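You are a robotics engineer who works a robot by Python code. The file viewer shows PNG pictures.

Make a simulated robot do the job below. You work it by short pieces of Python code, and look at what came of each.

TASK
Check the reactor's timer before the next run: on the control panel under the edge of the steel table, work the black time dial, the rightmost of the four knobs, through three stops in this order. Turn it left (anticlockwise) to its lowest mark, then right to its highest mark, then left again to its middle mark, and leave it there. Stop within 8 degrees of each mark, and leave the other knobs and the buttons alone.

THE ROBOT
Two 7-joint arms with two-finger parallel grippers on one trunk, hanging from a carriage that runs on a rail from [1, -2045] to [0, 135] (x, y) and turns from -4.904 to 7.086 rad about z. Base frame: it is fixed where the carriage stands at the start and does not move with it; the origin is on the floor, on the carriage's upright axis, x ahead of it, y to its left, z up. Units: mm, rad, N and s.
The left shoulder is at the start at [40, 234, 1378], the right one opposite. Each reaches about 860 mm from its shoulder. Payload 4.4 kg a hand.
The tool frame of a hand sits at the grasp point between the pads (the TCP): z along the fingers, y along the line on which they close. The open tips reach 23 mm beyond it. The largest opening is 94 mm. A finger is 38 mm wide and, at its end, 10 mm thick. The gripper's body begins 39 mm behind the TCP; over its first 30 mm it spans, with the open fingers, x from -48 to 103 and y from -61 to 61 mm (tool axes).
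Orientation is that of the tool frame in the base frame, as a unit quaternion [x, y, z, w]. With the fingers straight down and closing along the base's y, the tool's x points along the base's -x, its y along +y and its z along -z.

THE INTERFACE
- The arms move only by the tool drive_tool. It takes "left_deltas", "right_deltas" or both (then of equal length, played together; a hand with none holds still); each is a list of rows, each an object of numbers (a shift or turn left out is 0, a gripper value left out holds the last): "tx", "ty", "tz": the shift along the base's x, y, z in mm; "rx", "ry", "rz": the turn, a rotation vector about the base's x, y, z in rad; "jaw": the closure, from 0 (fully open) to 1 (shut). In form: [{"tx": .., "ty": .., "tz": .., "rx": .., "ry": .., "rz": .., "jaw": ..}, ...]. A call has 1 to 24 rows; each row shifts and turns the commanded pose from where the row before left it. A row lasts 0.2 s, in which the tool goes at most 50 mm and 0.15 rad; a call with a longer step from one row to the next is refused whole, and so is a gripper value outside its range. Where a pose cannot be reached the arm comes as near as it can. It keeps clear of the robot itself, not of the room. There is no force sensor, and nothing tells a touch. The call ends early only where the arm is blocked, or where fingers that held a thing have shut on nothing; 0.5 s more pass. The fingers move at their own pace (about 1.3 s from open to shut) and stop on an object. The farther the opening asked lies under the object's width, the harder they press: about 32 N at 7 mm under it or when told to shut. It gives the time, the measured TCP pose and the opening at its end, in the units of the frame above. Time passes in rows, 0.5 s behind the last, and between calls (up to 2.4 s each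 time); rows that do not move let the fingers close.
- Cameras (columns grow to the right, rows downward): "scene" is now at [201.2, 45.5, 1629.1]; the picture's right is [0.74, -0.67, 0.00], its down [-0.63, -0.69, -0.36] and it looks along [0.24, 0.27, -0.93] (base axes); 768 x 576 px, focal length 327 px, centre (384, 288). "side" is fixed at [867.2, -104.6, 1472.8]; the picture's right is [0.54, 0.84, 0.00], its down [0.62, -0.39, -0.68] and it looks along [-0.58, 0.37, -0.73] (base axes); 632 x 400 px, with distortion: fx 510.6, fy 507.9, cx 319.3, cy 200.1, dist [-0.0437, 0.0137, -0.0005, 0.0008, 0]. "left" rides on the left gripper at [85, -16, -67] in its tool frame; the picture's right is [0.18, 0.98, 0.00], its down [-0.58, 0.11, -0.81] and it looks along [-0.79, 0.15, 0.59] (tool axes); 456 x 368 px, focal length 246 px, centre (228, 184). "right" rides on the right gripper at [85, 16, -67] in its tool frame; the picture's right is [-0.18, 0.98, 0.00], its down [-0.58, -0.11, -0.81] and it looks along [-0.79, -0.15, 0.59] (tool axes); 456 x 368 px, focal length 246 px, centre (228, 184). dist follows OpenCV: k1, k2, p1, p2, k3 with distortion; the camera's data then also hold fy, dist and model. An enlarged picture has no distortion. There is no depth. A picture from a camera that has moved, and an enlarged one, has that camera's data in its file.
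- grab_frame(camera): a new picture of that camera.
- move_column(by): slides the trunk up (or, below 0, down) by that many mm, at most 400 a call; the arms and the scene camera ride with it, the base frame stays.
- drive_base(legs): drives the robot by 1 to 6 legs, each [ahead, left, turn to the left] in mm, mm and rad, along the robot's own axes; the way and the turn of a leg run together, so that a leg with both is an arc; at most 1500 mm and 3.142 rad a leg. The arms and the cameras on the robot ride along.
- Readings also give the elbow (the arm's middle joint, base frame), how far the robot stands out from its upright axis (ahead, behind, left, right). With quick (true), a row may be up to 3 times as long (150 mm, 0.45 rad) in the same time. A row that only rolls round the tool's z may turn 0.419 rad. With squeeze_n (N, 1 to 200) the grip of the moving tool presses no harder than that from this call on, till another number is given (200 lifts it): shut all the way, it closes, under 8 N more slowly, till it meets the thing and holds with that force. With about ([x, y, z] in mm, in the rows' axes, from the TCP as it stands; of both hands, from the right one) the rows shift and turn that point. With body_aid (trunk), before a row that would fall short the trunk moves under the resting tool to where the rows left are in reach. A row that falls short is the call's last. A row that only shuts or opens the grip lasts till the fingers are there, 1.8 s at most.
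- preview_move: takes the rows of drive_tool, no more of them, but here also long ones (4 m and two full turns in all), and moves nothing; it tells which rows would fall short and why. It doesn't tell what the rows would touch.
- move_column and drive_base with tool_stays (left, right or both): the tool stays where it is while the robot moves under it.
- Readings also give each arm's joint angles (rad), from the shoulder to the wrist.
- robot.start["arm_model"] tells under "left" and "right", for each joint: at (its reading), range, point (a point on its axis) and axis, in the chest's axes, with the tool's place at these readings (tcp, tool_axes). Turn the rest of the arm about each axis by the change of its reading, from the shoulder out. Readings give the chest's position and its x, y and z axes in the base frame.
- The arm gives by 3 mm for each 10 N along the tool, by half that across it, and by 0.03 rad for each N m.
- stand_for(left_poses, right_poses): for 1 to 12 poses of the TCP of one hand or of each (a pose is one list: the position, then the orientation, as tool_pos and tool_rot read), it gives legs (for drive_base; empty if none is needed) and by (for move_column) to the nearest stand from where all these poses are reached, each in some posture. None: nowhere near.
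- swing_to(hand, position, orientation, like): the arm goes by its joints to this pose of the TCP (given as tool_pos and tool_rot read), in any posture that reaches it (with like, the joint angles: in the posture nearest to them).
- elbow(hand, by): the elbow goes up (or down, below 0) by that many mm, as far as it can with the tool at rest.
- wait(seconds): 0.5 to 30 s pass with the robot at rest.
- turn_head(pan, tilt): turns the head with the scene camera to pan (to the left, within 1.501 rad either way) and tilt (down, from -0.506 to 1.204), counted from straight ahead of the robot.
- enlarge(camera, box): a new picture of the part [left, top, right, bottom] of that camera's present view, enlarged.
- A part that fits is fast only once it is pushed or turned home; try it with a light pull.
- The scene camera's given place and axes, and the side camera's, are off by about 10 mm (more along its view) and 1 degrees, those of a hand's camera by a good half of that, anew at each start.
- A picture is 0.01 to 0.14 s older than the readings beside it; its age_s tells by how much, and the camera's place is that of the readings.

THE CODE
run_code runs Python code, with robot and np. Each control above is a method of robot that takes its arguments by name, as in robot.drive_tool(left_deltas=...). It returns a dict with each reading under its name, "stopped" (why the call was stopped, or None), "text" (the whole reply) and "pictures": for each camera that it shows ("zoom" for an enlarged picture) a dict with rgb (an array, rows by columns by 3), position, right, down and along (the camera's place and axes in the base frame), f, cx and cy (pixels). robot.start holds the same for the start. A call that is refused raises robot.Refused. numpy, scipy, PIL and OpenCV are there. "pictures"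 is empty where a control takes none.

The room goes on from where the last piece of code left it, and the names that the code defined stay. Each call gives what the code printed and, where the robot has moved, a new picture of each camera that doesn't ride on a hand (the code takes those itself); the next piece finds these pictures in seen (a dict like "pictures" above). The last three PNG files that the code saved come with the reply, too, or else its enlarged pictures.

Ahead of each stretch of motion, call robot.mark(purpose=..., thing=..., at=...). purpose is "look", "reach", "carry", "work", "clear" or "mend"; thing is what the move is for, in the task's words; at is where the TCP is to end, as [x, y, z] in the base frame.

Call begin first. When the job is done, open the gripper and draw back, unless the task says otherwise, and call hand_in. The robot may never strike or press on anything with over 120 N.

Request:
begin()

```text
The code runs in /workdir/runs/start0.
t: 0.0
left_tool_pos: [246.0, 190.2, 1019.3]
left_tool_rot: [0.0, 1.0, 0.0, 0.0]
left_finger_gap: 94.0
left_joint angles: [0.257, 0.806, -0.942, 2.487, 0.696, -1.852, 1.257]
left_elbow: [129.1, 486.0, 1112.6]
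right_tool_pos: [544.4, -84.3, 991.9]
right_tool_rot: [0.0, 1.0, 0.0, 0.0]
right_finger_gap: 94.0
right_joint angles: [0.7, 0.211, -0.806, 1.422, 0.63, -1.787, 0.752]
right_elbow: [294.8, -288.5, 1108.2]
trunk travel left (down, up): [-515.0, 255.0]
robot x, y, heading: [2.2, -1.0, 0.001]
stands out: [599.0, 94.0, 567.0, 372.0]
chest position: [0.1, 0.3, 1377.8]
chest axes: [[1.0, 0.0, 0.0], [0.0, 1.0, 0.0], [0.0, 0.0, 1.0]]
head pan, tilt: [0.836, 1.201]
at 0 s; pictures: scene, side
```

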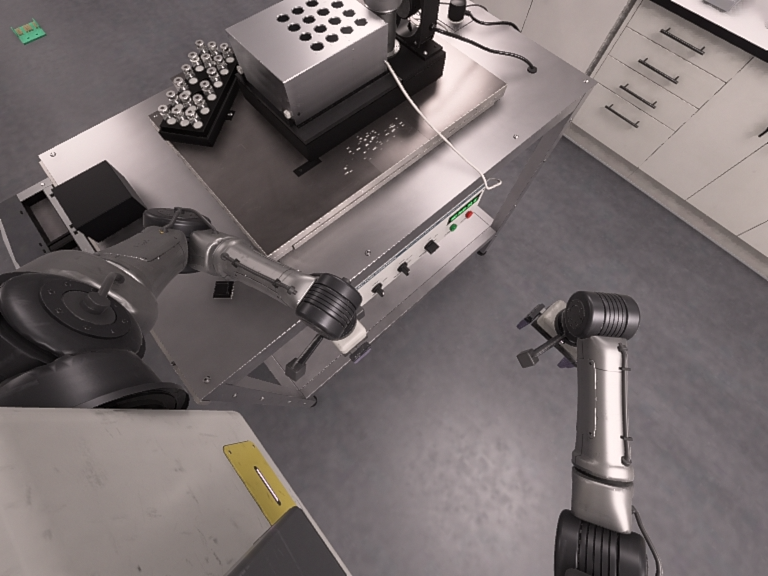

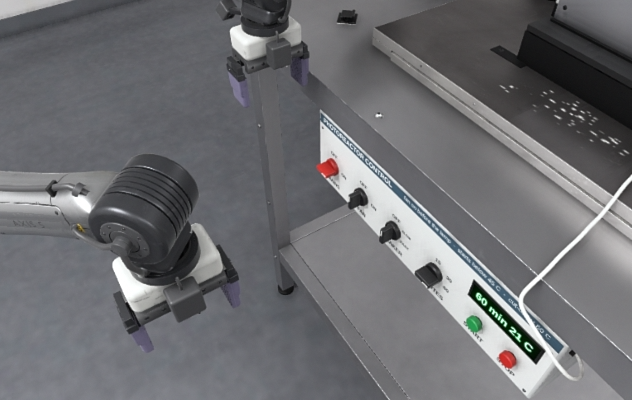

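```python
import numpy as np
from PIL import Image
S=robot.start
print(S.keys())
print(S['arm_model'])
for k,p in S['pictures'].items():
    print(k,{a:b for a,b in p.items() if a!='rgb'})
z1=robot.enlarge(camera='side',box=[390,235,480,315])['pictures']['zoom']
z2=robot.enlarge(camera='scene',box=[390,205,490,285])['pictures']['zoom']
z3=robot.enlarge(camera='side',box=[300,100,600,400])['pictures']['zoom']
for i,z in enumerate([z1,z2,z3]):
    Image.fromarray(z['rgb']).save(f'z{i}.png'); print(z['rgb'].shape,{a:b for a,b in z.items() if a!='rgb'})
```

```text
dict_keys(['stopped', 'text', 't', 'left_tool_pos', 'left_tool_rot', 'left_finger_gap', 'left_joint angles', 'left_elbow', 'right_tool_pos', 'right_tool_rot', 'right_finger_gap', 'right_joint angles', 'right_elbow', 'trunk travel left (down, up)', 'robot x, y, heading', 'stands out', 'chest position', 'chest axes', 'head pan, tilt', 'pictures', 'arm_model'])
{'left': {'at': [0.25656, 0.80669, -0.94265, 2.48622, 0.69551, -1.85197, 1.25629], 'range': [[-1.15192, 2.96706], [-0.40143, 2.56563], [-2.56563, 2.56563], [0.03491, 2.51327], [-2.86234, 2.86234], [-2.00713, 2.00713], [-3.00197, 3.00197]], 'point': [[40.0, 161.4, 0.0], [40.0, 234.3, 0.0], [59.7, 315.5, -75.2], [128.2, 487.2, -263.6], [180.3, 391.9, -257.8], [246.1, 189.7, -196.5], [246.1, 189.7, -251.5]], 'axis': [[0.0, -1.0, 0.0], [0.9673, 0.0, 0.2537], [-0.1756, -0.722, 0.6693], [-0.675, -0.4066, -0.6157], [-0.2975, 0.9136, -0.2771], [-0.9509, -0.3096, 0.0001], [0.0001, -0.0003, 1.0]], 'slides': [False, False, False, False, False, False, False], 'tcp': [246.1, 189.8, -358.5], 'tool_axes': [[-1.0, -0.0004, 0.0001], [-0.0004, 1.0, 0.0003], [-0.0001, 0.0003, -1.0]]}, 'right': {'at': [0.70023, 0.21136, -0.80669, 1.42175, 0.63059, -1.78774, 0.75189], 'range': [[-1.15192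, 2.96706], [-0.40143, 2.56563], [-2.56563, 2.56563], [0.03491, 2.51327], [-2.86234, 2.86234], [-2.00713, 2.00713], [-3.00197, 3.00197]], 'point': [[40.0, -161.4, 0.0], [40.0, -234.4, 0.0], [110.8, -257.9, -84.0], [295.5, -290.8, -269.7], [386.4, -231.1, -271.9], [544.3, -83.5, -224.2], [544.3, -83.5, -279.2]], 'axis': [[0.0, -1.0, 0.0], [-0.7647, 0.0, -0.6444], [0.63, -0.2097, -0.7477], [0.4586, -0.6765, 0.5762], [0.7133, 0.667, 0.2153], [0.6829, -0.7305, 0.0006], [0.0005, -0.0004, -1.0]], 'slides': [False, False, False, False, False, False, False], 'tcp': [544.4, -83.5, -386.2], 'tool_axes': [[-1.0, 0.0001, -0.0005], [0.0001, 1.0, -0.0004], [0.0005, -0.0004, -1.0]]}}
scene {'position': array([ 201.2,   45.5, 1629.1]), 'right': array([ 0.7415, -0.6709,  0.    ]), 'down': array([-0.6253, -0.6911, -0.3624]), 'along': array([ 0.2431,  0.2687, -0.932 ]), 'f': 327.4, 'cx': 384.0, 'cy': 288.0, 'age_s': 0.027}
right {'position': array([ 458.8,  -66.7, 1059.8]), 'right': array([ 0.1847,  0.9828, -0.001 ]), 'down': array([ 0.5818, -0.1085,  0.8061]), 'along': array([ 0.7921, -0.1495, -0.5918]), 'f': 245.9, 'cx': 228.0, 'cy': 184.0, 'age_s': 0.024}
left {'position': array([ 160.7,  172.5, 1086.6]), 'right': array([-1.854e-01,  9.826e-01,  5.000e-04]), 'down': array([0.5824, 0.1094, 0.8054]), 'along': array([ 0.7915,  0.1496, -0.5926]), 'f': 245.9, 'cx': 228.0, 'cy': 184.0, 'age_s': 0.027}
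side {'position': array([ 867.2, -104.6, 1472.8]), 'right': array([0.5356, 0.8445, 0.    ]), 'down': array([ 0.616 , -0.3907, -0.684 ]), 'along': array([-0.5776,  0.3664, -0.7295]), 'f': 510.6, 'cx': 319.3, 'cy': 200.1, 'fy': 507.9, 'dist': array([-0.0437,  0.0137, -0.0005,  0.0008,  0.    ]), 'model': 'radial', 'age_s': 0.099}
(396, 632, 3) {'position': array([ 867.2, -104.6, 1472.8]), 'right': array([0.5356, 0.8445, 0.    ]), 'down': array([ 0.616 , -0.3907, -0.684 ]), 'along': array([-0.5776,  0.3664, -0.7295]), 'f': 2489.4, 'cx': -250.7, 'cy': -171.3, 'age_s': 0.099}
(576, 768, 3) {'position': array([ 201.2,   45.5, 1629.1]), 'right': array([ 0.7415, -0.6709,  0.    ]), 'down': array([-0.6253, -0.6911, -0.3624]), 'along': array([ 0.2431,  0.2687, -0.932 ]), 'f': 2357.0, 'cx': -19.2, 'cy': 597.6, 'age_s': 0.027}
(396, 632, 3) {'position': array([ 867.2, -104.6, 1472.8]), 'right': array([0.5356, 0.8445, 0.    ]), 'down': array([ 0.616 , -0.3907, -0.684 ]), 'along': array([-0.5776,  0.3664, -0.7295]), 'f': 659.5, 'cx': 206.4, 'cy': 131.4, 'age_s': 0.099}
at 0 s; pictures: z0.png, z1.png, z2.png
```

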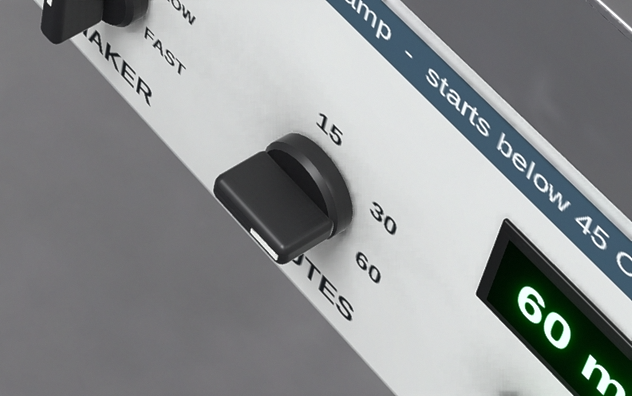

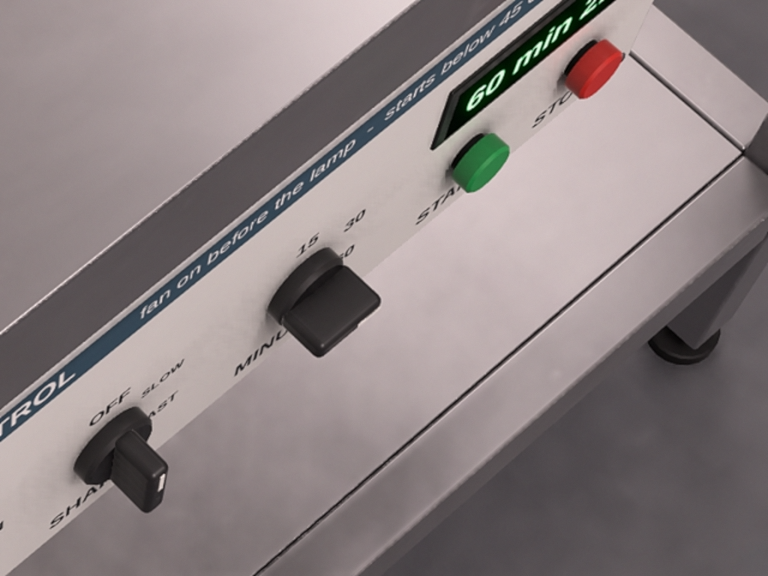

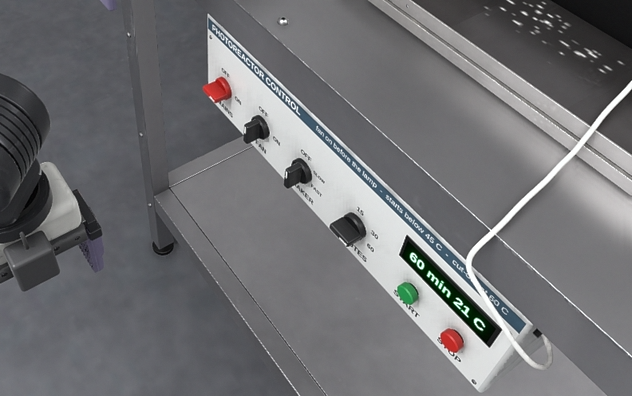

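```python
def zoom(cam,box,name):
    z=robot.enlarge(camera=cam,box=box)['pictures']['zoom']
    Image.fromarray(z['rgb']).save(name); return z
A=zoom('side',[402,246,474,306],'a.png')
B=zoom('scene',[412,228,460,264],'b.png')
im=np.hstack([S['pictures']['left']['rgb'],S['pictures']['right']['rgb']])
Image.fromarray(im).save('c.png')
```

```text
at 0 s; pictures: a.png, b.png, c.png
```

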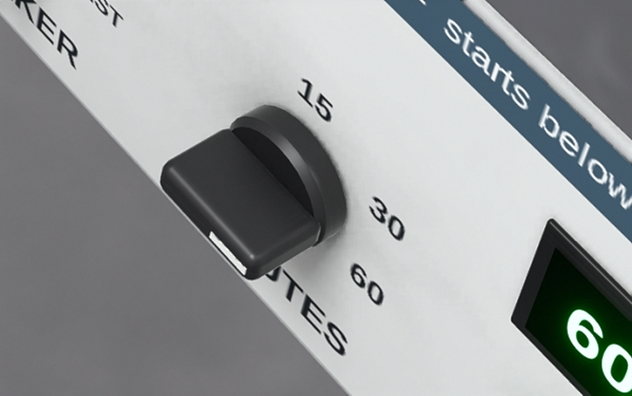

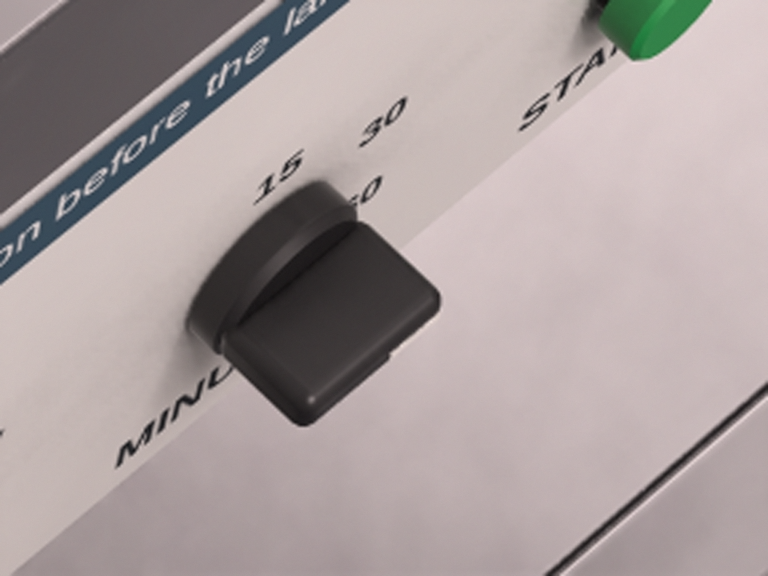

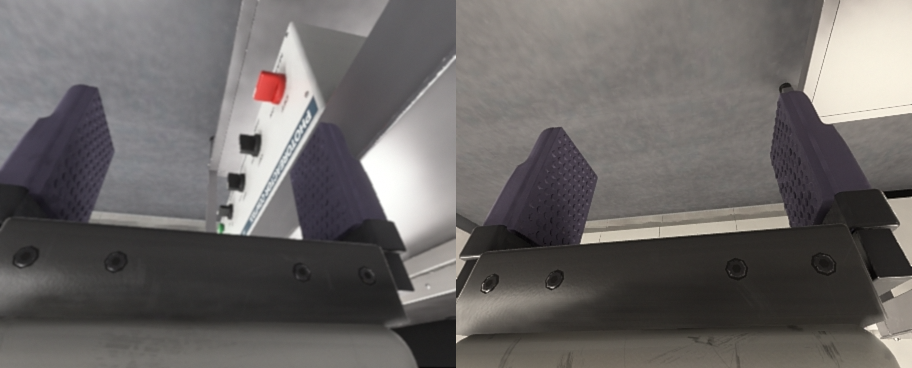

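```python
C=zoom('left',[190,130,330,243],'a.png')
D=zoom('scene',[340,180,510,310],'b.png')
E=zoom('side',[440,270,600,400],'c.png')
```

```text
at 0 s; pictures: a.png, b.png, c.png
```

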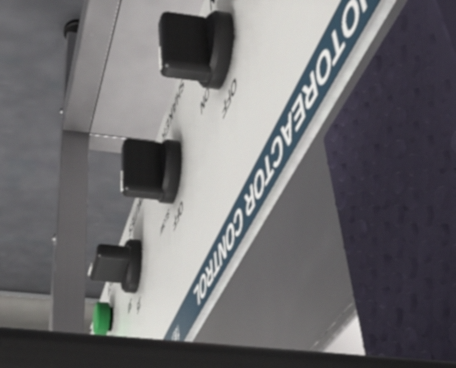

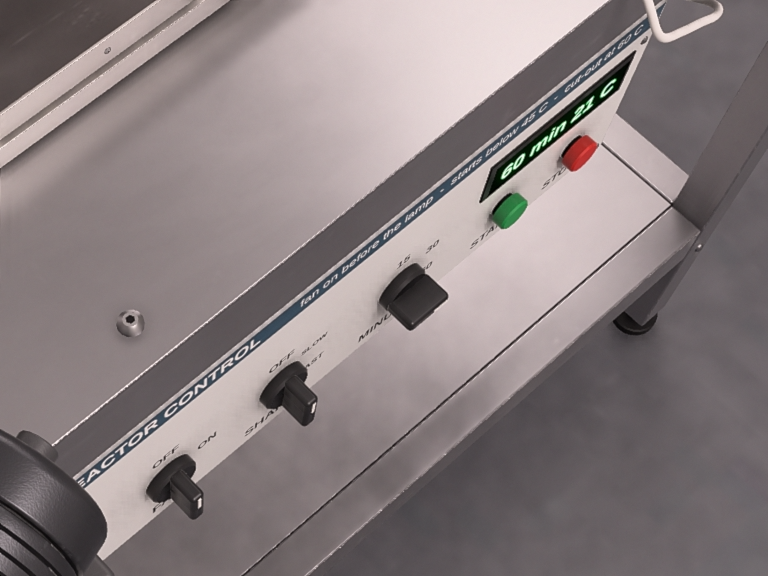

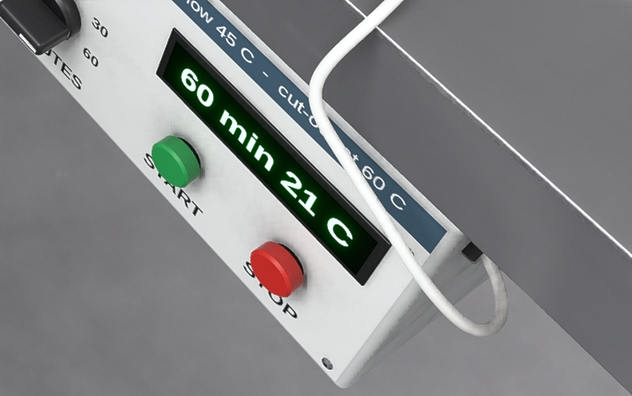

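```python
def ray(p,u,v):
    d=p['along']+p['right']*(u-p['cx'])/p['f']+p['down']*(v-p['cy'])/p['f']
    return np.array(p['position'],float),d/np.linalg.norm(d)
def tri(obs):
    M=np.zeros((3,3));b=np.zeros(3);R=[]
    for p,u,v in obs:
        o,d=ray(p,u,v);P=np.eye(3)-np.outer(d,d);M+=P;b+=P@o;R.append((o,P))
    x=np.linalg.solve(M,b)
    return x,[round(float(np.linalg.norm(P@(x-o))),1) for o,P in R]
def proj(p,X):
    d=np.array(X)-p['position'];z=d@p['along']
    return np.array([p['cx']+p['f']*(d@p['right'])/z,p['cy']+p['f']*(d@p['down'])/z])
np.set_printoptions(precision=3,suppress=True)
pts={
'15':[(A,316,101),(B,279,177)],
'30':[(A,387,219),(B,384,122)],
'60':[(A,367,284),(B,361,200)],
'green':[(E,173,163),(D,513,213)],
'red':[(E,273,271),(D,583,155)],
'dispBL':[(E,156,74),(D,480,202)],
'dispTL':[(E,176,29),(D,492,168)],
'dispTR':[(E,388,244),(D,636,52)],
'dispBR':[(E,361,285),(D,619,93)],
'whitemark_in':[(A,212,236),(B,390,356)],
'shakerOFF':[(z3,306,154),(D,282,363)],
'fanOFF':[(z3,263,111),(D,166,457)],
'fanON':[(z3,277,140),(D,207,439)],
'bolt':[(z3,283,21),(D,130,320)],
}
T={}
for k,o in pts.items():
    T[k],e=tri(o);print(k,T[k],e, proj(C,T[k]))
print(tri([(z3,306,154),(D,282,363),(C,179,215)]))
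print(tri([(z3,263,111),(D,166,457),(C,231,98)]))
```

```text
15 [583.492 286.181 862.778] [2.8, 2.8] [178.7   305.532]
30 [610.757 285.912 849.867] [2.7, 2.7] [167.274 306.663]
60 [610.773 286.115 823.305] [2.5, 2.5] [166.255 270.446]
green [678.201 276.136 827.372] [2.3, 2.3] [131.767 319.718]
red [742.642 275.182 828.485] [2.5, 2.5] [114.728 357.028]
dispBL [648.985 284.776 859.844] [3.2, 3.2] [153.11  345.722]
dispTL [649.454 285.056 897.288] [2.5, 2.5] [154.669 400.169]
dispTR [773.23  282.815 898.752] [2.8, 2.8] [116.924 460.183]
dispBR [773.133 282.993 859.667] [1.6, 1.6] [117.392 410.155]
whitemark_in [586.836 257.861 835.311] [2.6, 2.6] [131.413 264.37 ]
shakerOFF [482.849 286.282 864.187] [2.2, 2.2] [226.841 217.414]
fanOFF [393.33  286.856 863.268] [3.0, 3.0] [289.723  99.384]
fanON [425.804 287.916 836.372] [2.9, 2.9] [260.596 102.288]
bolt [ 392.463  306.732 1001.453] [4.2, 4.2] [404.019 431.532]
(array([484.486, 276.473, 867.646]), [4.7, 10.8, 14.9])
(array([395.796, 277.024, 866.795]), [3.8, 11.6, 14.9])
at 0 s; pictures: none, as the robot has not moved
```

```python
import cv2
def rect(p,y,x0,x1,z0,z1,s=6,slope=0):
    xs=np.arange(x0,x1,1/s);zs=np.arange(z1,z0,-1/s)
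    X,Z=np.meshgrid(xs,zs);P=np.stack([X,y+slope*(X-583),Z],-1)-p['position']
    w=P@p['along'];u=p['cx']+p['f']*(P@p['right'])/w;v=p['cy']+p['f']*(P@p['down'])/w
    return cv2.remap(p['rgb'],u.astype('f4'),v.astype('f4'),cv2.INTER_CUBIC)
r1=rect(z1,286,530,640,780,890,5);r2=rect(z2,286,530,640,780,890,5)
Image.fromarray(np.hstack([r1,r2])).save('a.png')
F=zoom('side',[100,230,260,360],'b.png')
G=zoom('side',[205,15,335,115],'c.png')
```

```text
at 0 s; pictures: a.png, b.png, c.png
```

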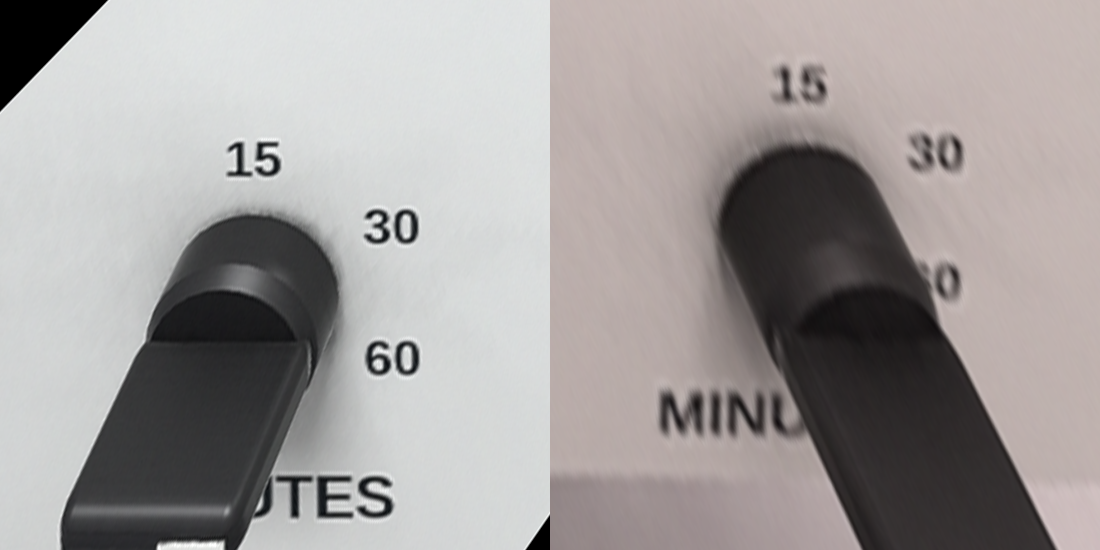

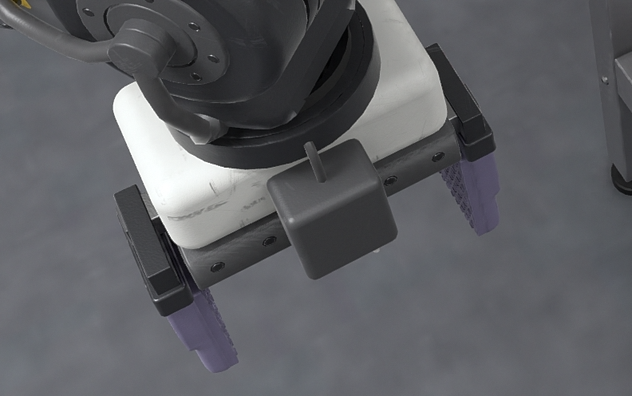

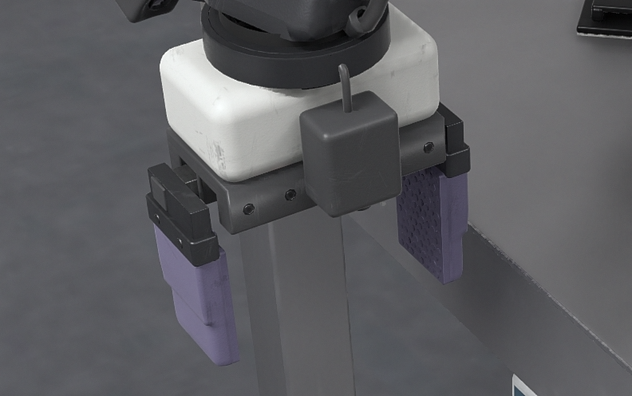

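```python
from scipy.spatial.transform import Rotation as Rot
for nm,p,tc in (('F',F,S['right_tool_pos']),('G',G,S['left_tool_pos'])):
    im=p['rgb'].copy()
    for sy in(-1,1):
        for sx in(-1,1):
            for yy in (47,57):
                q=proj(p,np.array(tc)+[sx*19,sy*yy,-23]);print(nm,sx,sy,yy,q)
                cv2.circle(im,tuple(int(round(a)) for a in q),2,(255,0,0),-1)
    Image.fromarray(im).save(nm+'.png')
def onz(p,u,v,z):
    o,d=ray(p,u,v);return o+d*(z-o[2])/d[2]
def ony(p,u,v,y):
    o,d=ray(p,u,v);return o+d*(y-o[1])/d[1]
sc=S['pictures']['scene']
for uv in [(200,399),(597,82),(39,156),(107,161),(145,207),(266,256)]: print(uv,onz(sc,*uv,998))
def Rt(ang,flip=False):
    a=np.radians(ang);x=np.array([np.sin(a),0,np.cos(a)])*(-1 if flip else 1);z=np.array([0,1.,0])
    return Rot.from_matrix(np.stack([x,np.cross(z,x),z],1))
for hand in('left','right'):
  for flip in(False,True):
    poses=[[583,238,836,*Rt(a,flip).as_quat()] for a in(90,0,60,120)]+[[583,150,836,*Rt(90,flip).as_quat()]]
    try:
        r=robot.stand_for(**{hand+'_poses':[[float(v) for v in p] for p in poses]});print(hand,flip,r['text'])
    except Exception as e: print(hand,flip,e)
```

```text
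F -1 -1 47 [171.958 306.417]
F -1 -1 57 [144.906 319.832]
F 1 -1 47 [206.854 389.548]
F 1 -1 57 [178.922 404.094]
F -1 1 47 [409.819 188.458]
F -1 1 57 [433.498 176.715]
F 1 1 47 [451.794 261.986]
F 1 1 57 [476.113 249.32 ]
G -1 -1 47 [181.201 322.917]
G -1 -1 57 [158.87  330.708]
G 1 -1 47 [223.424 370.684]
G 1 -1 57 [200.664 378.918]
G -1 1 47 [381.622 252.991]
G -1 1 57 [401.983 245.887]
G 1 1 47 [427.433 296.883]
G 1 1 57 [448.133 289.395]
(200, 399) [-29.509 291.655 998.   ]
(597, 82) [1204.307  284.918  998.   ]
(39, 156) [ -28.593 1052.753  998.   ]
(107, 161) [ 88.208 926.177 998.   ]
(145, 207) [ 93.695 741.852 998.   ]
(266, 256) [227.222 452.389 998.   ]
left False legs: [[0.0, 0.0, -0.262]]
by: -400.0
left True legs: [[0.0, 0.0, -0.262]]
by: -400.0
right False legs: [[0.0, 0.0, 0.524]]
by: -300.0
right True legs: [[0.0, 0.0, 0.524]]
by: -300.0
at 0 s; pictures: scene, side, F.png, G.png
```

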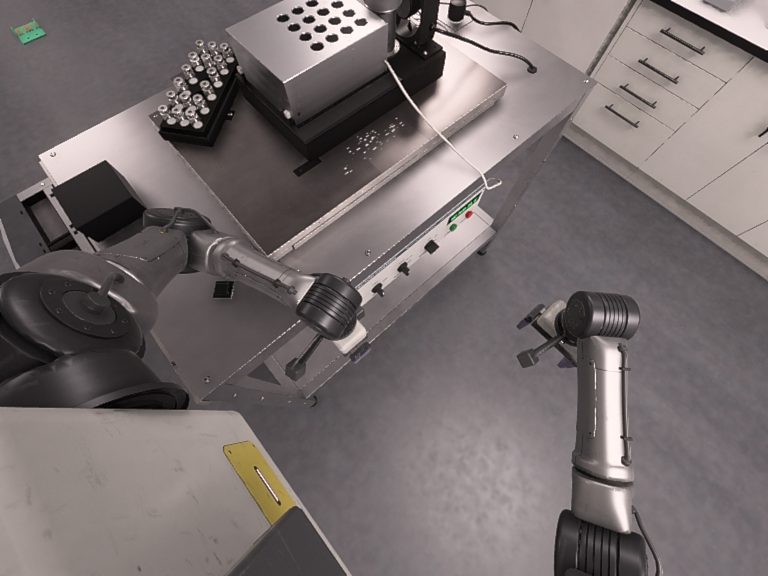

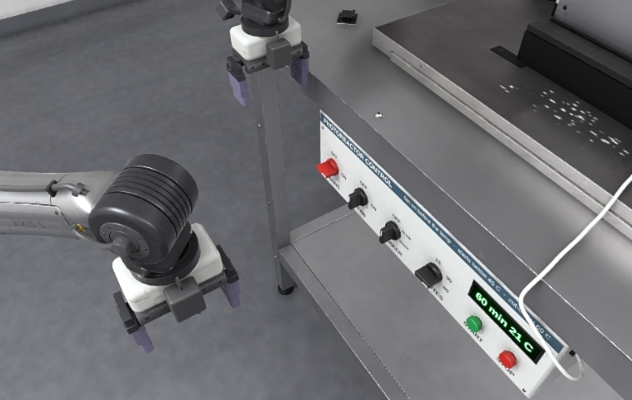

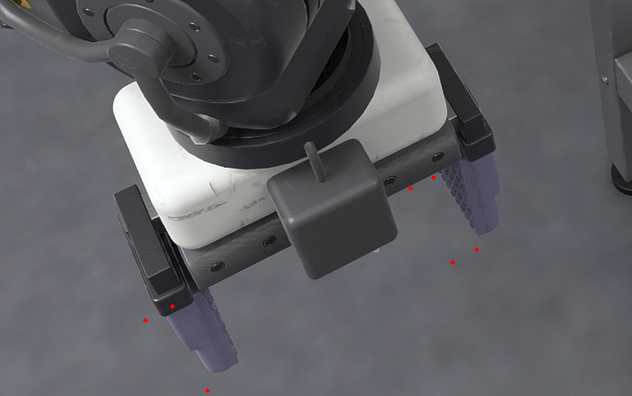

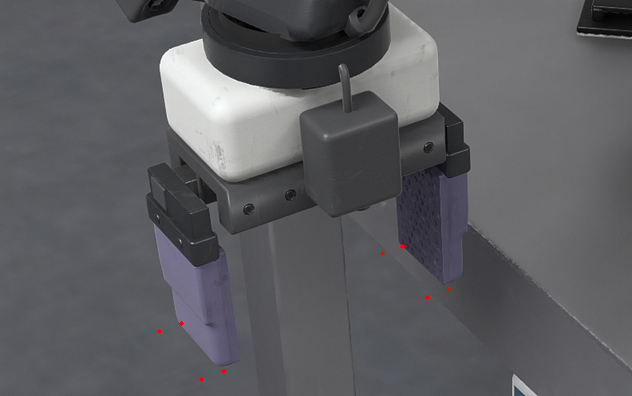

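```python
from scipy.optimize import least_squares
AM=S['arm_model']
def fk(h,q):
    m=AM[h];R=np.eye(3);t=np.zeros(3);P=[]
    for i in range(7):
        p=np.array(m['point'][i]);a=np.array(m['axis'][i]);a=a/np.linalg.norm(a)
        P.append(R@p+t)
        Ri=Rot.from_rotvec(a*(q[i]-m['at'][i])).as_matrix()
        t=R@(p-Ri@p)+t;R=R@Ri
    return R@np.array(m['tcp'])+t,R@np.array(m['tool_axes']).T,np.array(P)
def ik(h,pos,rot,cy,hd,cz,q0):
    Rc=Rot.from_rotvec([0,0,hd]).as_matrix();c=np.array([0,cy,cz])
    pl=Rc.T@(np.array(pos)-c);Rl=Rc.T@rot.as_matrix();rg=np.array(AM[h]['range'])
    def f(q):
        p,R,_=fk(h,q);return np.r_[p-pl,200*Rot.from_matrix(R@Rl.T).as_rotvec(),1.0*(q-q0)]
    s=least_squares(f,np.clip(q0,rg[:,0]+1e-3,rg[:,1]-1e-3),bounds=(rg[:,0],rg[:,1]))
    return s.x,np.linalg.norm(s.fun[:6]),Rc@fk(h,s.x)[2][3]+c
R0=Rot.from_quat([0,1,0,0])
for cy,hd,dz in [(-200,.9,-150),(-200,.9,-200),(-180,1.0,-120),(-200,1.2,-100),(-200,1.2,0),(-150,1.4,0),(-200,.8,-250)]:
  for flip in(False,True):
    q=np.array(S['right_joint angles'])
    for t in np.linspace(0,1,6): q,e,el=ik('right',S['right_tool_pos'],R0,cy*t,hd*t,1378,q)
    p0=np.array(S['right_tool_pos'])+[0,0,dz];p1=np.array([583,150,832]);rv=(Rt(90,flip)*R0.inv()).as_rotvec()
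    for t in np.linspace(0,1,8): q,e,el=ik('right',p0+(p1-p0)*t,Rot.from_rotvec(rv*t)*R0,cy,hd,1378+dz,q)
    qa,ea=q,e
    q,e,el=ik('right',[583,238,832],Rt(90,flip),cy,hd,1378+dz,q)
    print(cy,hd,dz,flip,round(np.linalg.norm(rv),2),'pre',qa.round(2),round(ea,1),'grasp',q.round(2),round(e,1),el.round())
  Rc=Rot.from_rotvec([0,0,hd]);print('   left',(Rc.apply(S['left_tool_pos'])+[0,cy,dz]).round(),(Rc.apply(S['left_elbow'])+[0,cy,dz]).round())
```

```text
-200 0.9 -150 False 3.14 pre [ 0.47 -0.18  0.7   1.14  1.2  -1.21  2.99] 0.0 grasp [ 0.66 -0.16  0.7   0.79  1.2  -1.05  2.82] 0.0 [330. -96. 948.]
-200 0.9 -150 True 1.57 pre [ 0.35  0.07  0.21  1.14  1.63 -0.9  -0.1 ] 0.0 grasp [ 0.58  0.    0.21  0.79  1.65 -0.84 -0.29] 0.0 [ 357. -138.  931.]
   left [  4. 111. 869.] [-300.  203.  963.]
-200 0.9 -200 False 3.14 pre [ 0.65 -0.36  1.06  1.32  0.85 -1.46  3.  ] 0.0 grasp [ 0.77 -0.33  1.04  1.02  0.82 -1.25  2.9 ] 0.0 [296. -48. 928.]
-200 0.9 -200 True 1.57 pre [ 0.33  0.1   0.16  1.32  1.54 -0.86  0.11] 0.0 grasp [ 0.53  0.02  0.14  1.02  1.54 -0.8  -0.03] 0.0 [ 352. -152.  871.]
   left [  4. 111. 819.] [-300.  203.  913.]
-180 1.0 -120 False 3.14 pre [ 0.37 -0.1   0.76  1.17  1.31 -1.22  2.96] 0.0 grasp [ 0.55 -0.09  0.73  0.88  1.28 -1.09  2.82] 0.0 [323. -83. 951.]
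-180 1.0 -120 True 1.57 pre [ 0.24  0.11  0.34  1.17  1.69 -0.93 -0.16] 0.0 grasp [ 0.46  0.06  0.31  0.88  1.68 -0.88 -0.3 ] 0.0 [ 350. -129.  937.]
   left [-27. 130. 899.] [-339.  191.  993.]
-200 1.2 -100 False 3.14 pre [ 0.32 -0.04  0.95  1.2   1.35 -1.24  2.92] 0.0 grasp [ 0.49 -0.01  0.91  0.94  1.32 -1.11  2.8 ] 0.0 [321. -75. 956.]
-200 1.2 -100 True 1.57 pre [ 0.15  0.14  0.56  1.2   1.73 -0.96 -0.21] 0.0 grasp [ 0.37  0.13  0.51  0.94  1.7  -0.9  -0.32] 0.0 [ 348. -123.  943.]
   left [-88.  98. 919.] [-406.   96. 1013.]
-200 1.2 0 False 3.14 pre [ 0.41  0.15  0.96  0.56  1.53 -1.22  2.46] 0.0 grasp [ 0.62  0.23  0.88  0.18  1.61 -1.04  2.25] 17.9 [ 414.  -78. 1096.]
-200 1.2 0 True 1.57 pre [ 0.35  0.2   0.66  0.56  1.84 -1.12 -0.69] 0.0 grasp [ 0.6   0.24  0.63  0.18  1.86 -1.02 -0.89] 18.0 [ 414.  -78. 1096.]
   left [ -88.   98. 1019.] [-406.   96. 1113.]
-150 1.4 0 False 3.14 pre [ 0.18  0.12  1.21  0.88  1.56 -1.34  2.62] 0.0 grasp [ 0.35  0.19  1.16  0.64  1.52 -1.23  2.5 ] 0.0 [ 357.  -34. 1041.]
-150 1.4 0 True 1.57 pre [ 0.07  0.18  0.94  0.88  1.84 -1.2  -0.54] 0.0 grasp [ 0.27  0.23  0.9   0.64  1.8  -1.13 -0.65] 0.0 [ 365.  -55. 1037.]
   left [-146.  125. 1019.] [-457.   60. 1113.]
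-200 0.8 -250 False 3.14 pre [ 0.71 -0.4   0.98  1.28  0.82 -1.47  3.  ] 16.6 grasp [ 0.79 -0.4   0.89  1.04  0.8  -1.22  3.  ] 1.4 [292. -58. 893.]
-200 0.8 -250 True 1.57 pre [ 0.41  0.07  0.06  1.36  1.44 -0.86  0.27] 0.0 grasp [ 0.6  -0.03  0.03  1.05  1.44 -0.79  0.11] 0.0 [ 353. -157.  837.]
   left [ 35. 109. 769.] [-259.  231.  863.]
at 0 s; pictures: none, as the robot has not moved
```

```python
robot.mark(purpose='reach',thing='black time dial',at=[583,150,832])
r=robot.drive_base(legs=[[-50,-190,1.0]],tool_stays='right');print(r['text'])
```

```text
t: 8.7
left_tool_pos: [-27.5, 128.8, 1019.7]
left_tool_rot: [-0.48, 0.877, 0.0, 0.0]
left_finger_gap: 94.0
left_joint angles: [0.257, 0.806, -0.942, 2.485, 0.695, -1.85, 1.257]
left_elbow: [-344.0, 188.0, 1112.6]
right_tool_pos: [544.2, -80.8, 992.1]
right_tool_rot: [-0.002, 1.0, -0.001, 0.002]
right_finger_gap: 94.0
right_joint angles: [-0.016, 0.775, -0.096, 1.976, 0.785, -1.778, 1.353]
right_elbow: [452.9, -391.1, 1109.2]
trunk travel left (down, up): [-515.0, 255.0]
robot x, y, heading: [0.6, -180.5, 1.001]
stands out: [441.0, 94.0, 566.0, 576.0]
chest position: [1.3, -181.5, 1378.7]
chest axes: [[0.5387, 0.8425, 0.0003], [-0.8425, 0.5387, -0.0004], [-0.0005, 0.0, 1.0]]
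head pan, tilt: [0.836, 1.201]
at 9 s; pictures: scene, side
```

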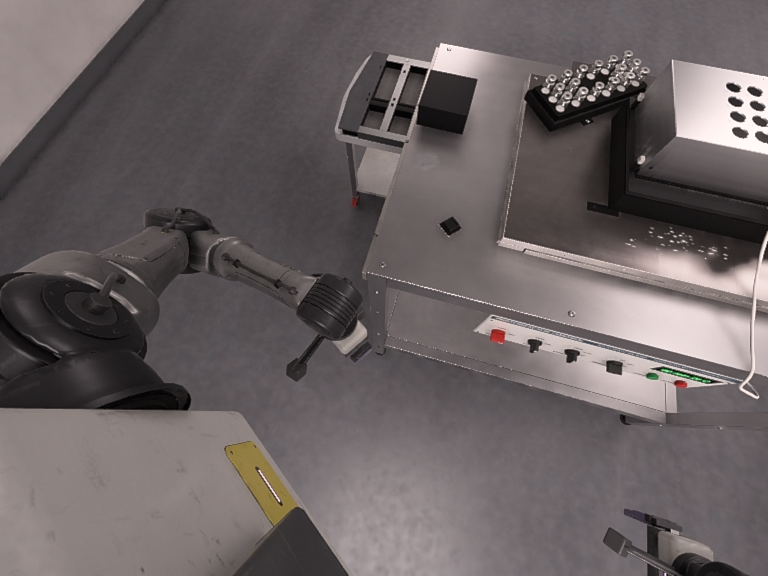

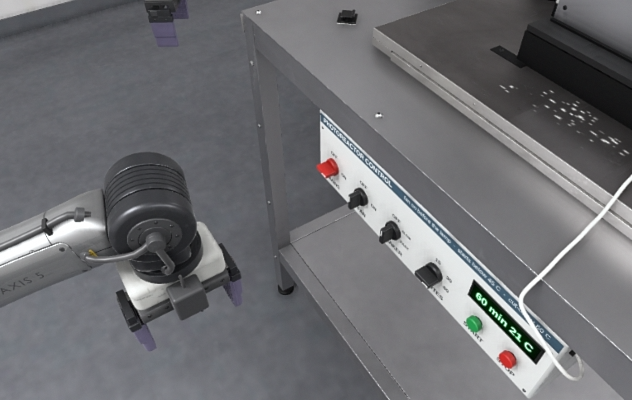

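```python
def rows_to(p0,r0,p1,r1,n,jaw=None,ease=True):
    rv=(r1*r0.inv()).as_rotvec();d=np.array(p1,float)-np.array(p0,float)
    w=np.ones(n)
    if ease and n>=6: w[0]=w[-1]=.4;w[1]=w[-2]=.8
    w/=w.sum();out=[]
    for k in w:
        row=dict(zip(('tx','ty','tz','rx','ry','rz'),map(float,np.r_[d*k,rv*k])))
        if jaw is not None: row['jaw']=jaw
        out.append(row)
    return out
robot.mark(purpose='reach',thing='black time dial',at=[583,185,832])
r=robot.move_column(by=-130);print(r['text'])
rows=rows_to(r['right_tool_pos'],Rot.from_quat(r['right_tool_rot']),[583,185,832],Rt(90,True),13,jaw=.55)
pv=robot.preview_move(right_deltas=rows+[{'ty':55},{'ry':-1.57},{'ry':2.09},{'ry':-1.05}]);print(pv['text'])
```

```text
t: 10.8
left_tool_pos: [-27.6, 128.3, 891.3]
left_tool_rot: [-0.48, 0.877, 0.0, 0.0]
left_finger_gap: 94.0
left_joint angles: [0.257, 0.806, -0.942, 2.487, 0.695, -1.854, 1.258]
left_elbow: [-341.6, 188.4, 986.7]
right_tool_pos: [544.1, -79.7, 863.1]
right_tool_rot: [-0.002, 1.0, 0.0, 0.002]
right_finger_gap: 94.0
right_joint angles: [-0.014, 0.777, -0.096, 1.977, 0.787, -1.78, 1.354]
right_elbow: [452.1, -392.0, 976.4]
trunk travel left (down, up): [-385.0, 385.0]
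robot x, y, heading: [0.5, -180.5, 1.001]
stands out: [440.0, 94.0, 567.0, 576.0]
chest position: [0.5, -181.6, 1248.5]
chest axes: [[0.5387, 0.8425, 0.0001], [-0.8425, 0.5387, -0.0001], [-0.0001, -0.0001, 1.0]]
head pan, tilt: [0.836, 1.201]
every row is in reach
at 11 s; pictures: scene, side
```

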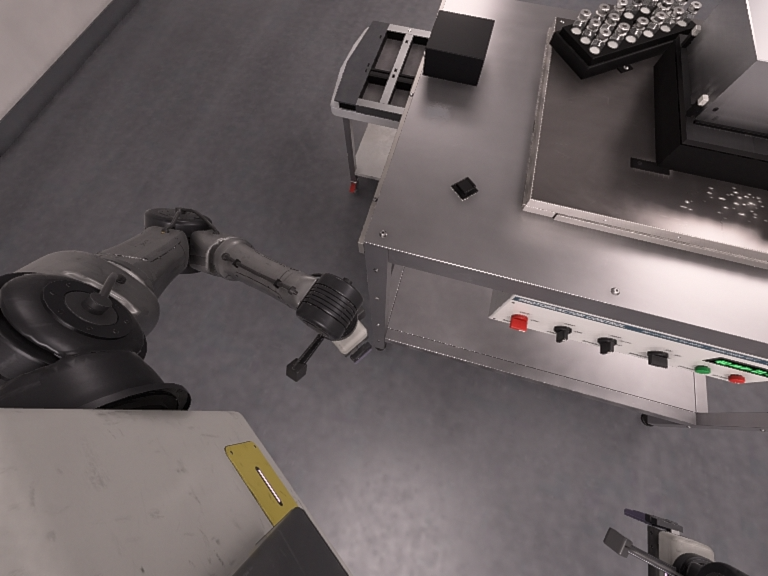

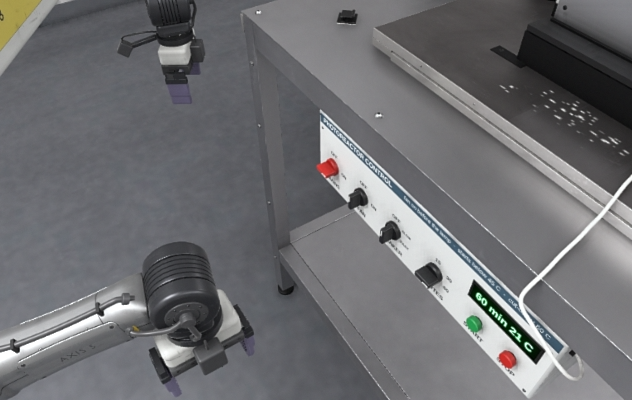

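```python
H=zoom('scene',[625,330,689,378],'h.png')
r=robot.drive_tool(right_deltas=rows);print(r['text'])
hc=robot.grab_frame(camera='right')['pictures']['right'];Image.fromarray(hc['rgb']).resize((912,736)).save('a.png')
u,v=proj(hc,[583,265,832]);print(u,v)
J=zoom('right',[int(u-62),max(0,int(v-50)),int(u+62),max(0,int(v-50))+100],'b.png')
K=zoom('side',[320,235,496,345],'c.png')
```

```text
t: 13.9
left_tool_pos: [-27.6, 128.2, 890.9]
left_tool_rot: [-0.48, 0.877, 0.0, 0.0]
left_finger_gap: 94.0
left_joint angles: [0.257, 0.806, -0.942, 2.487, 0.695, -1.854, 1.257]
left_elbow: [-340.6, 186.6, 984.0]
right_tool_pos: [582.1, 183.8, 831.9]
right_tool_rot: [0.0, 0.708, 0.706, -0.002]
right_finger_gap: 42.8
right_joint angles: [0.297, 0.162, 0.195, 1.119, 1.78, -0.827, -0.171]
right_elbow: [349.8, -194.3, 904.3]
right joints allow a turn about the tool's z of: [3.665, -2.793]
trunk travel left (down, up): [-385.0, 385.0]
robot x, y, heading: [0.5, -180.5, 1.001]
stands out: [651.0, 94.0, 567.0, 440.0]
chest position: [0.3, -181.7, 1248.5]
chest axes: [[0.5387, 0.8425, -0.0001], [-0.8425, 0.5387, 0.0], [0.0, 0.0, 1.0]]
head pan, tilt: [0.836, 1.201]
229.24804690035617 79.69675533139542
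at 14 s; pictures: scene, side, a.png, b.png, c.png
```

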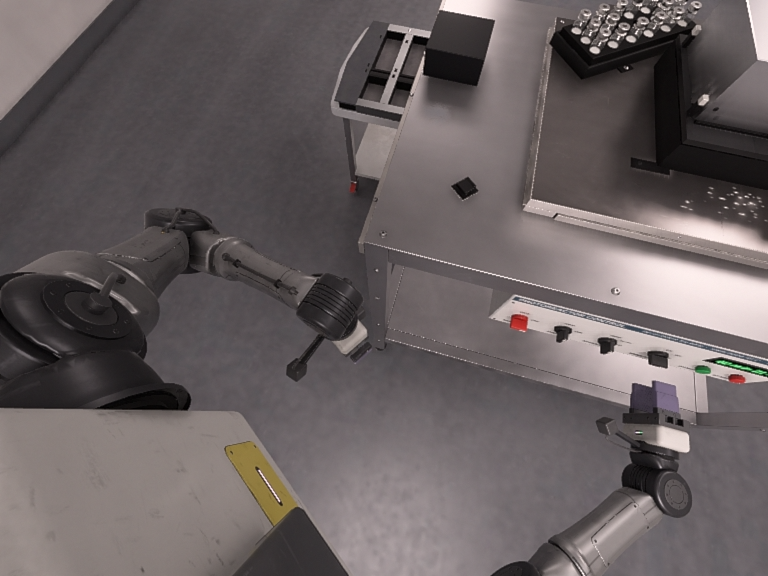

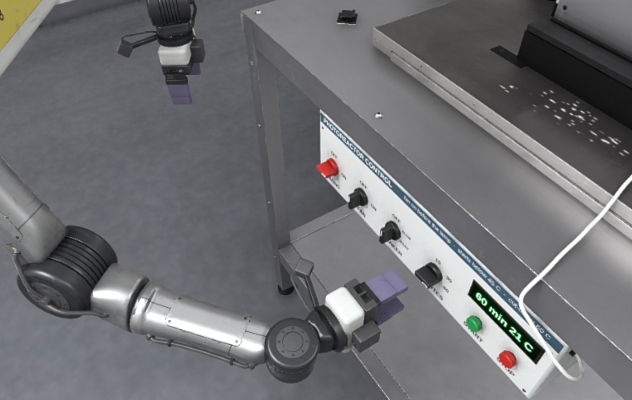

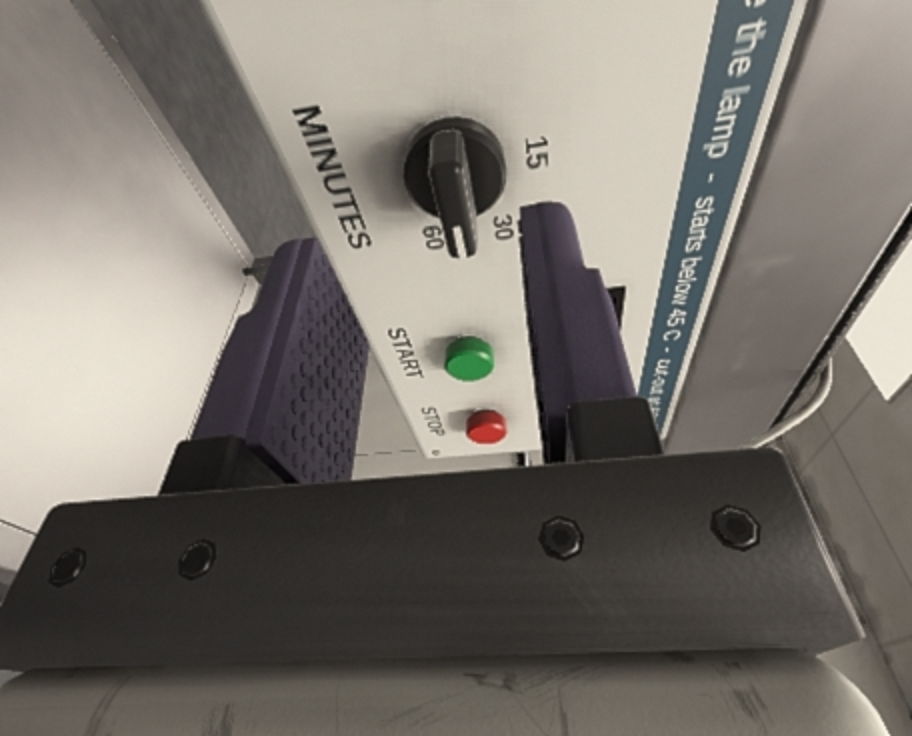

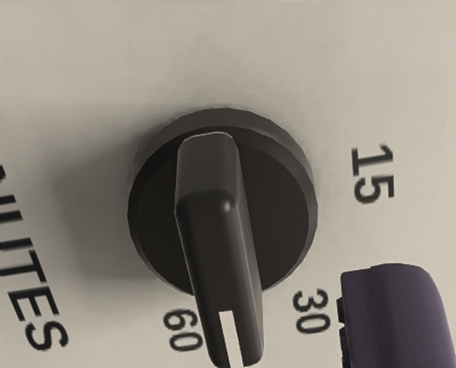

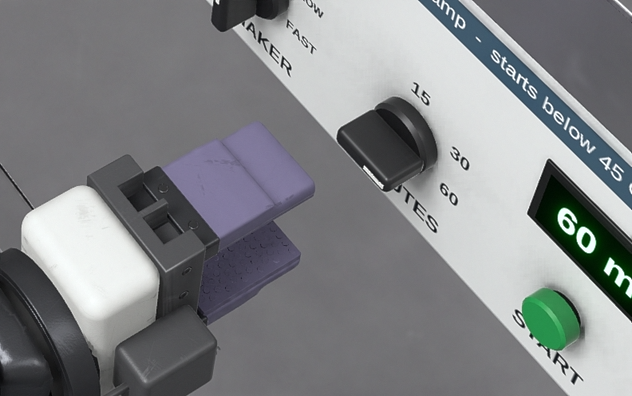

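```python
PRE=r
K2=zoom('side',[355,255,460,321],'a.png')
L=zoom('scene',[612,342,708,414],'b.png')
J2=zoom('right',[110,80,330,258],'c.png')
Image.fromarray(K2['rgb']).resize((1264,792),Image.BICUBIC).save('a.png')
Image.fromarray((255*(J2['rgb']/255.)**.6).astype('u1')).resize((1140,920),Image.BICUBIC).save('c.png')
print({a:b for a,b in hc.items() if a!='rgb'})
```

```text
{'position': array([497.3, 117.5, 848.1]), 'right': array([0.186, 0.004, 0.982]), 'down': array([ 0.584, -0.805, -0.107]), 'along': array([ 0.79 ,  0.594, -0.152]), 'f': 245.9, 'cx': 228.0, 'cy': 184.0, 'age_s': 0.024}
at 14 s; pictures: b.png, a.png, c.png
```

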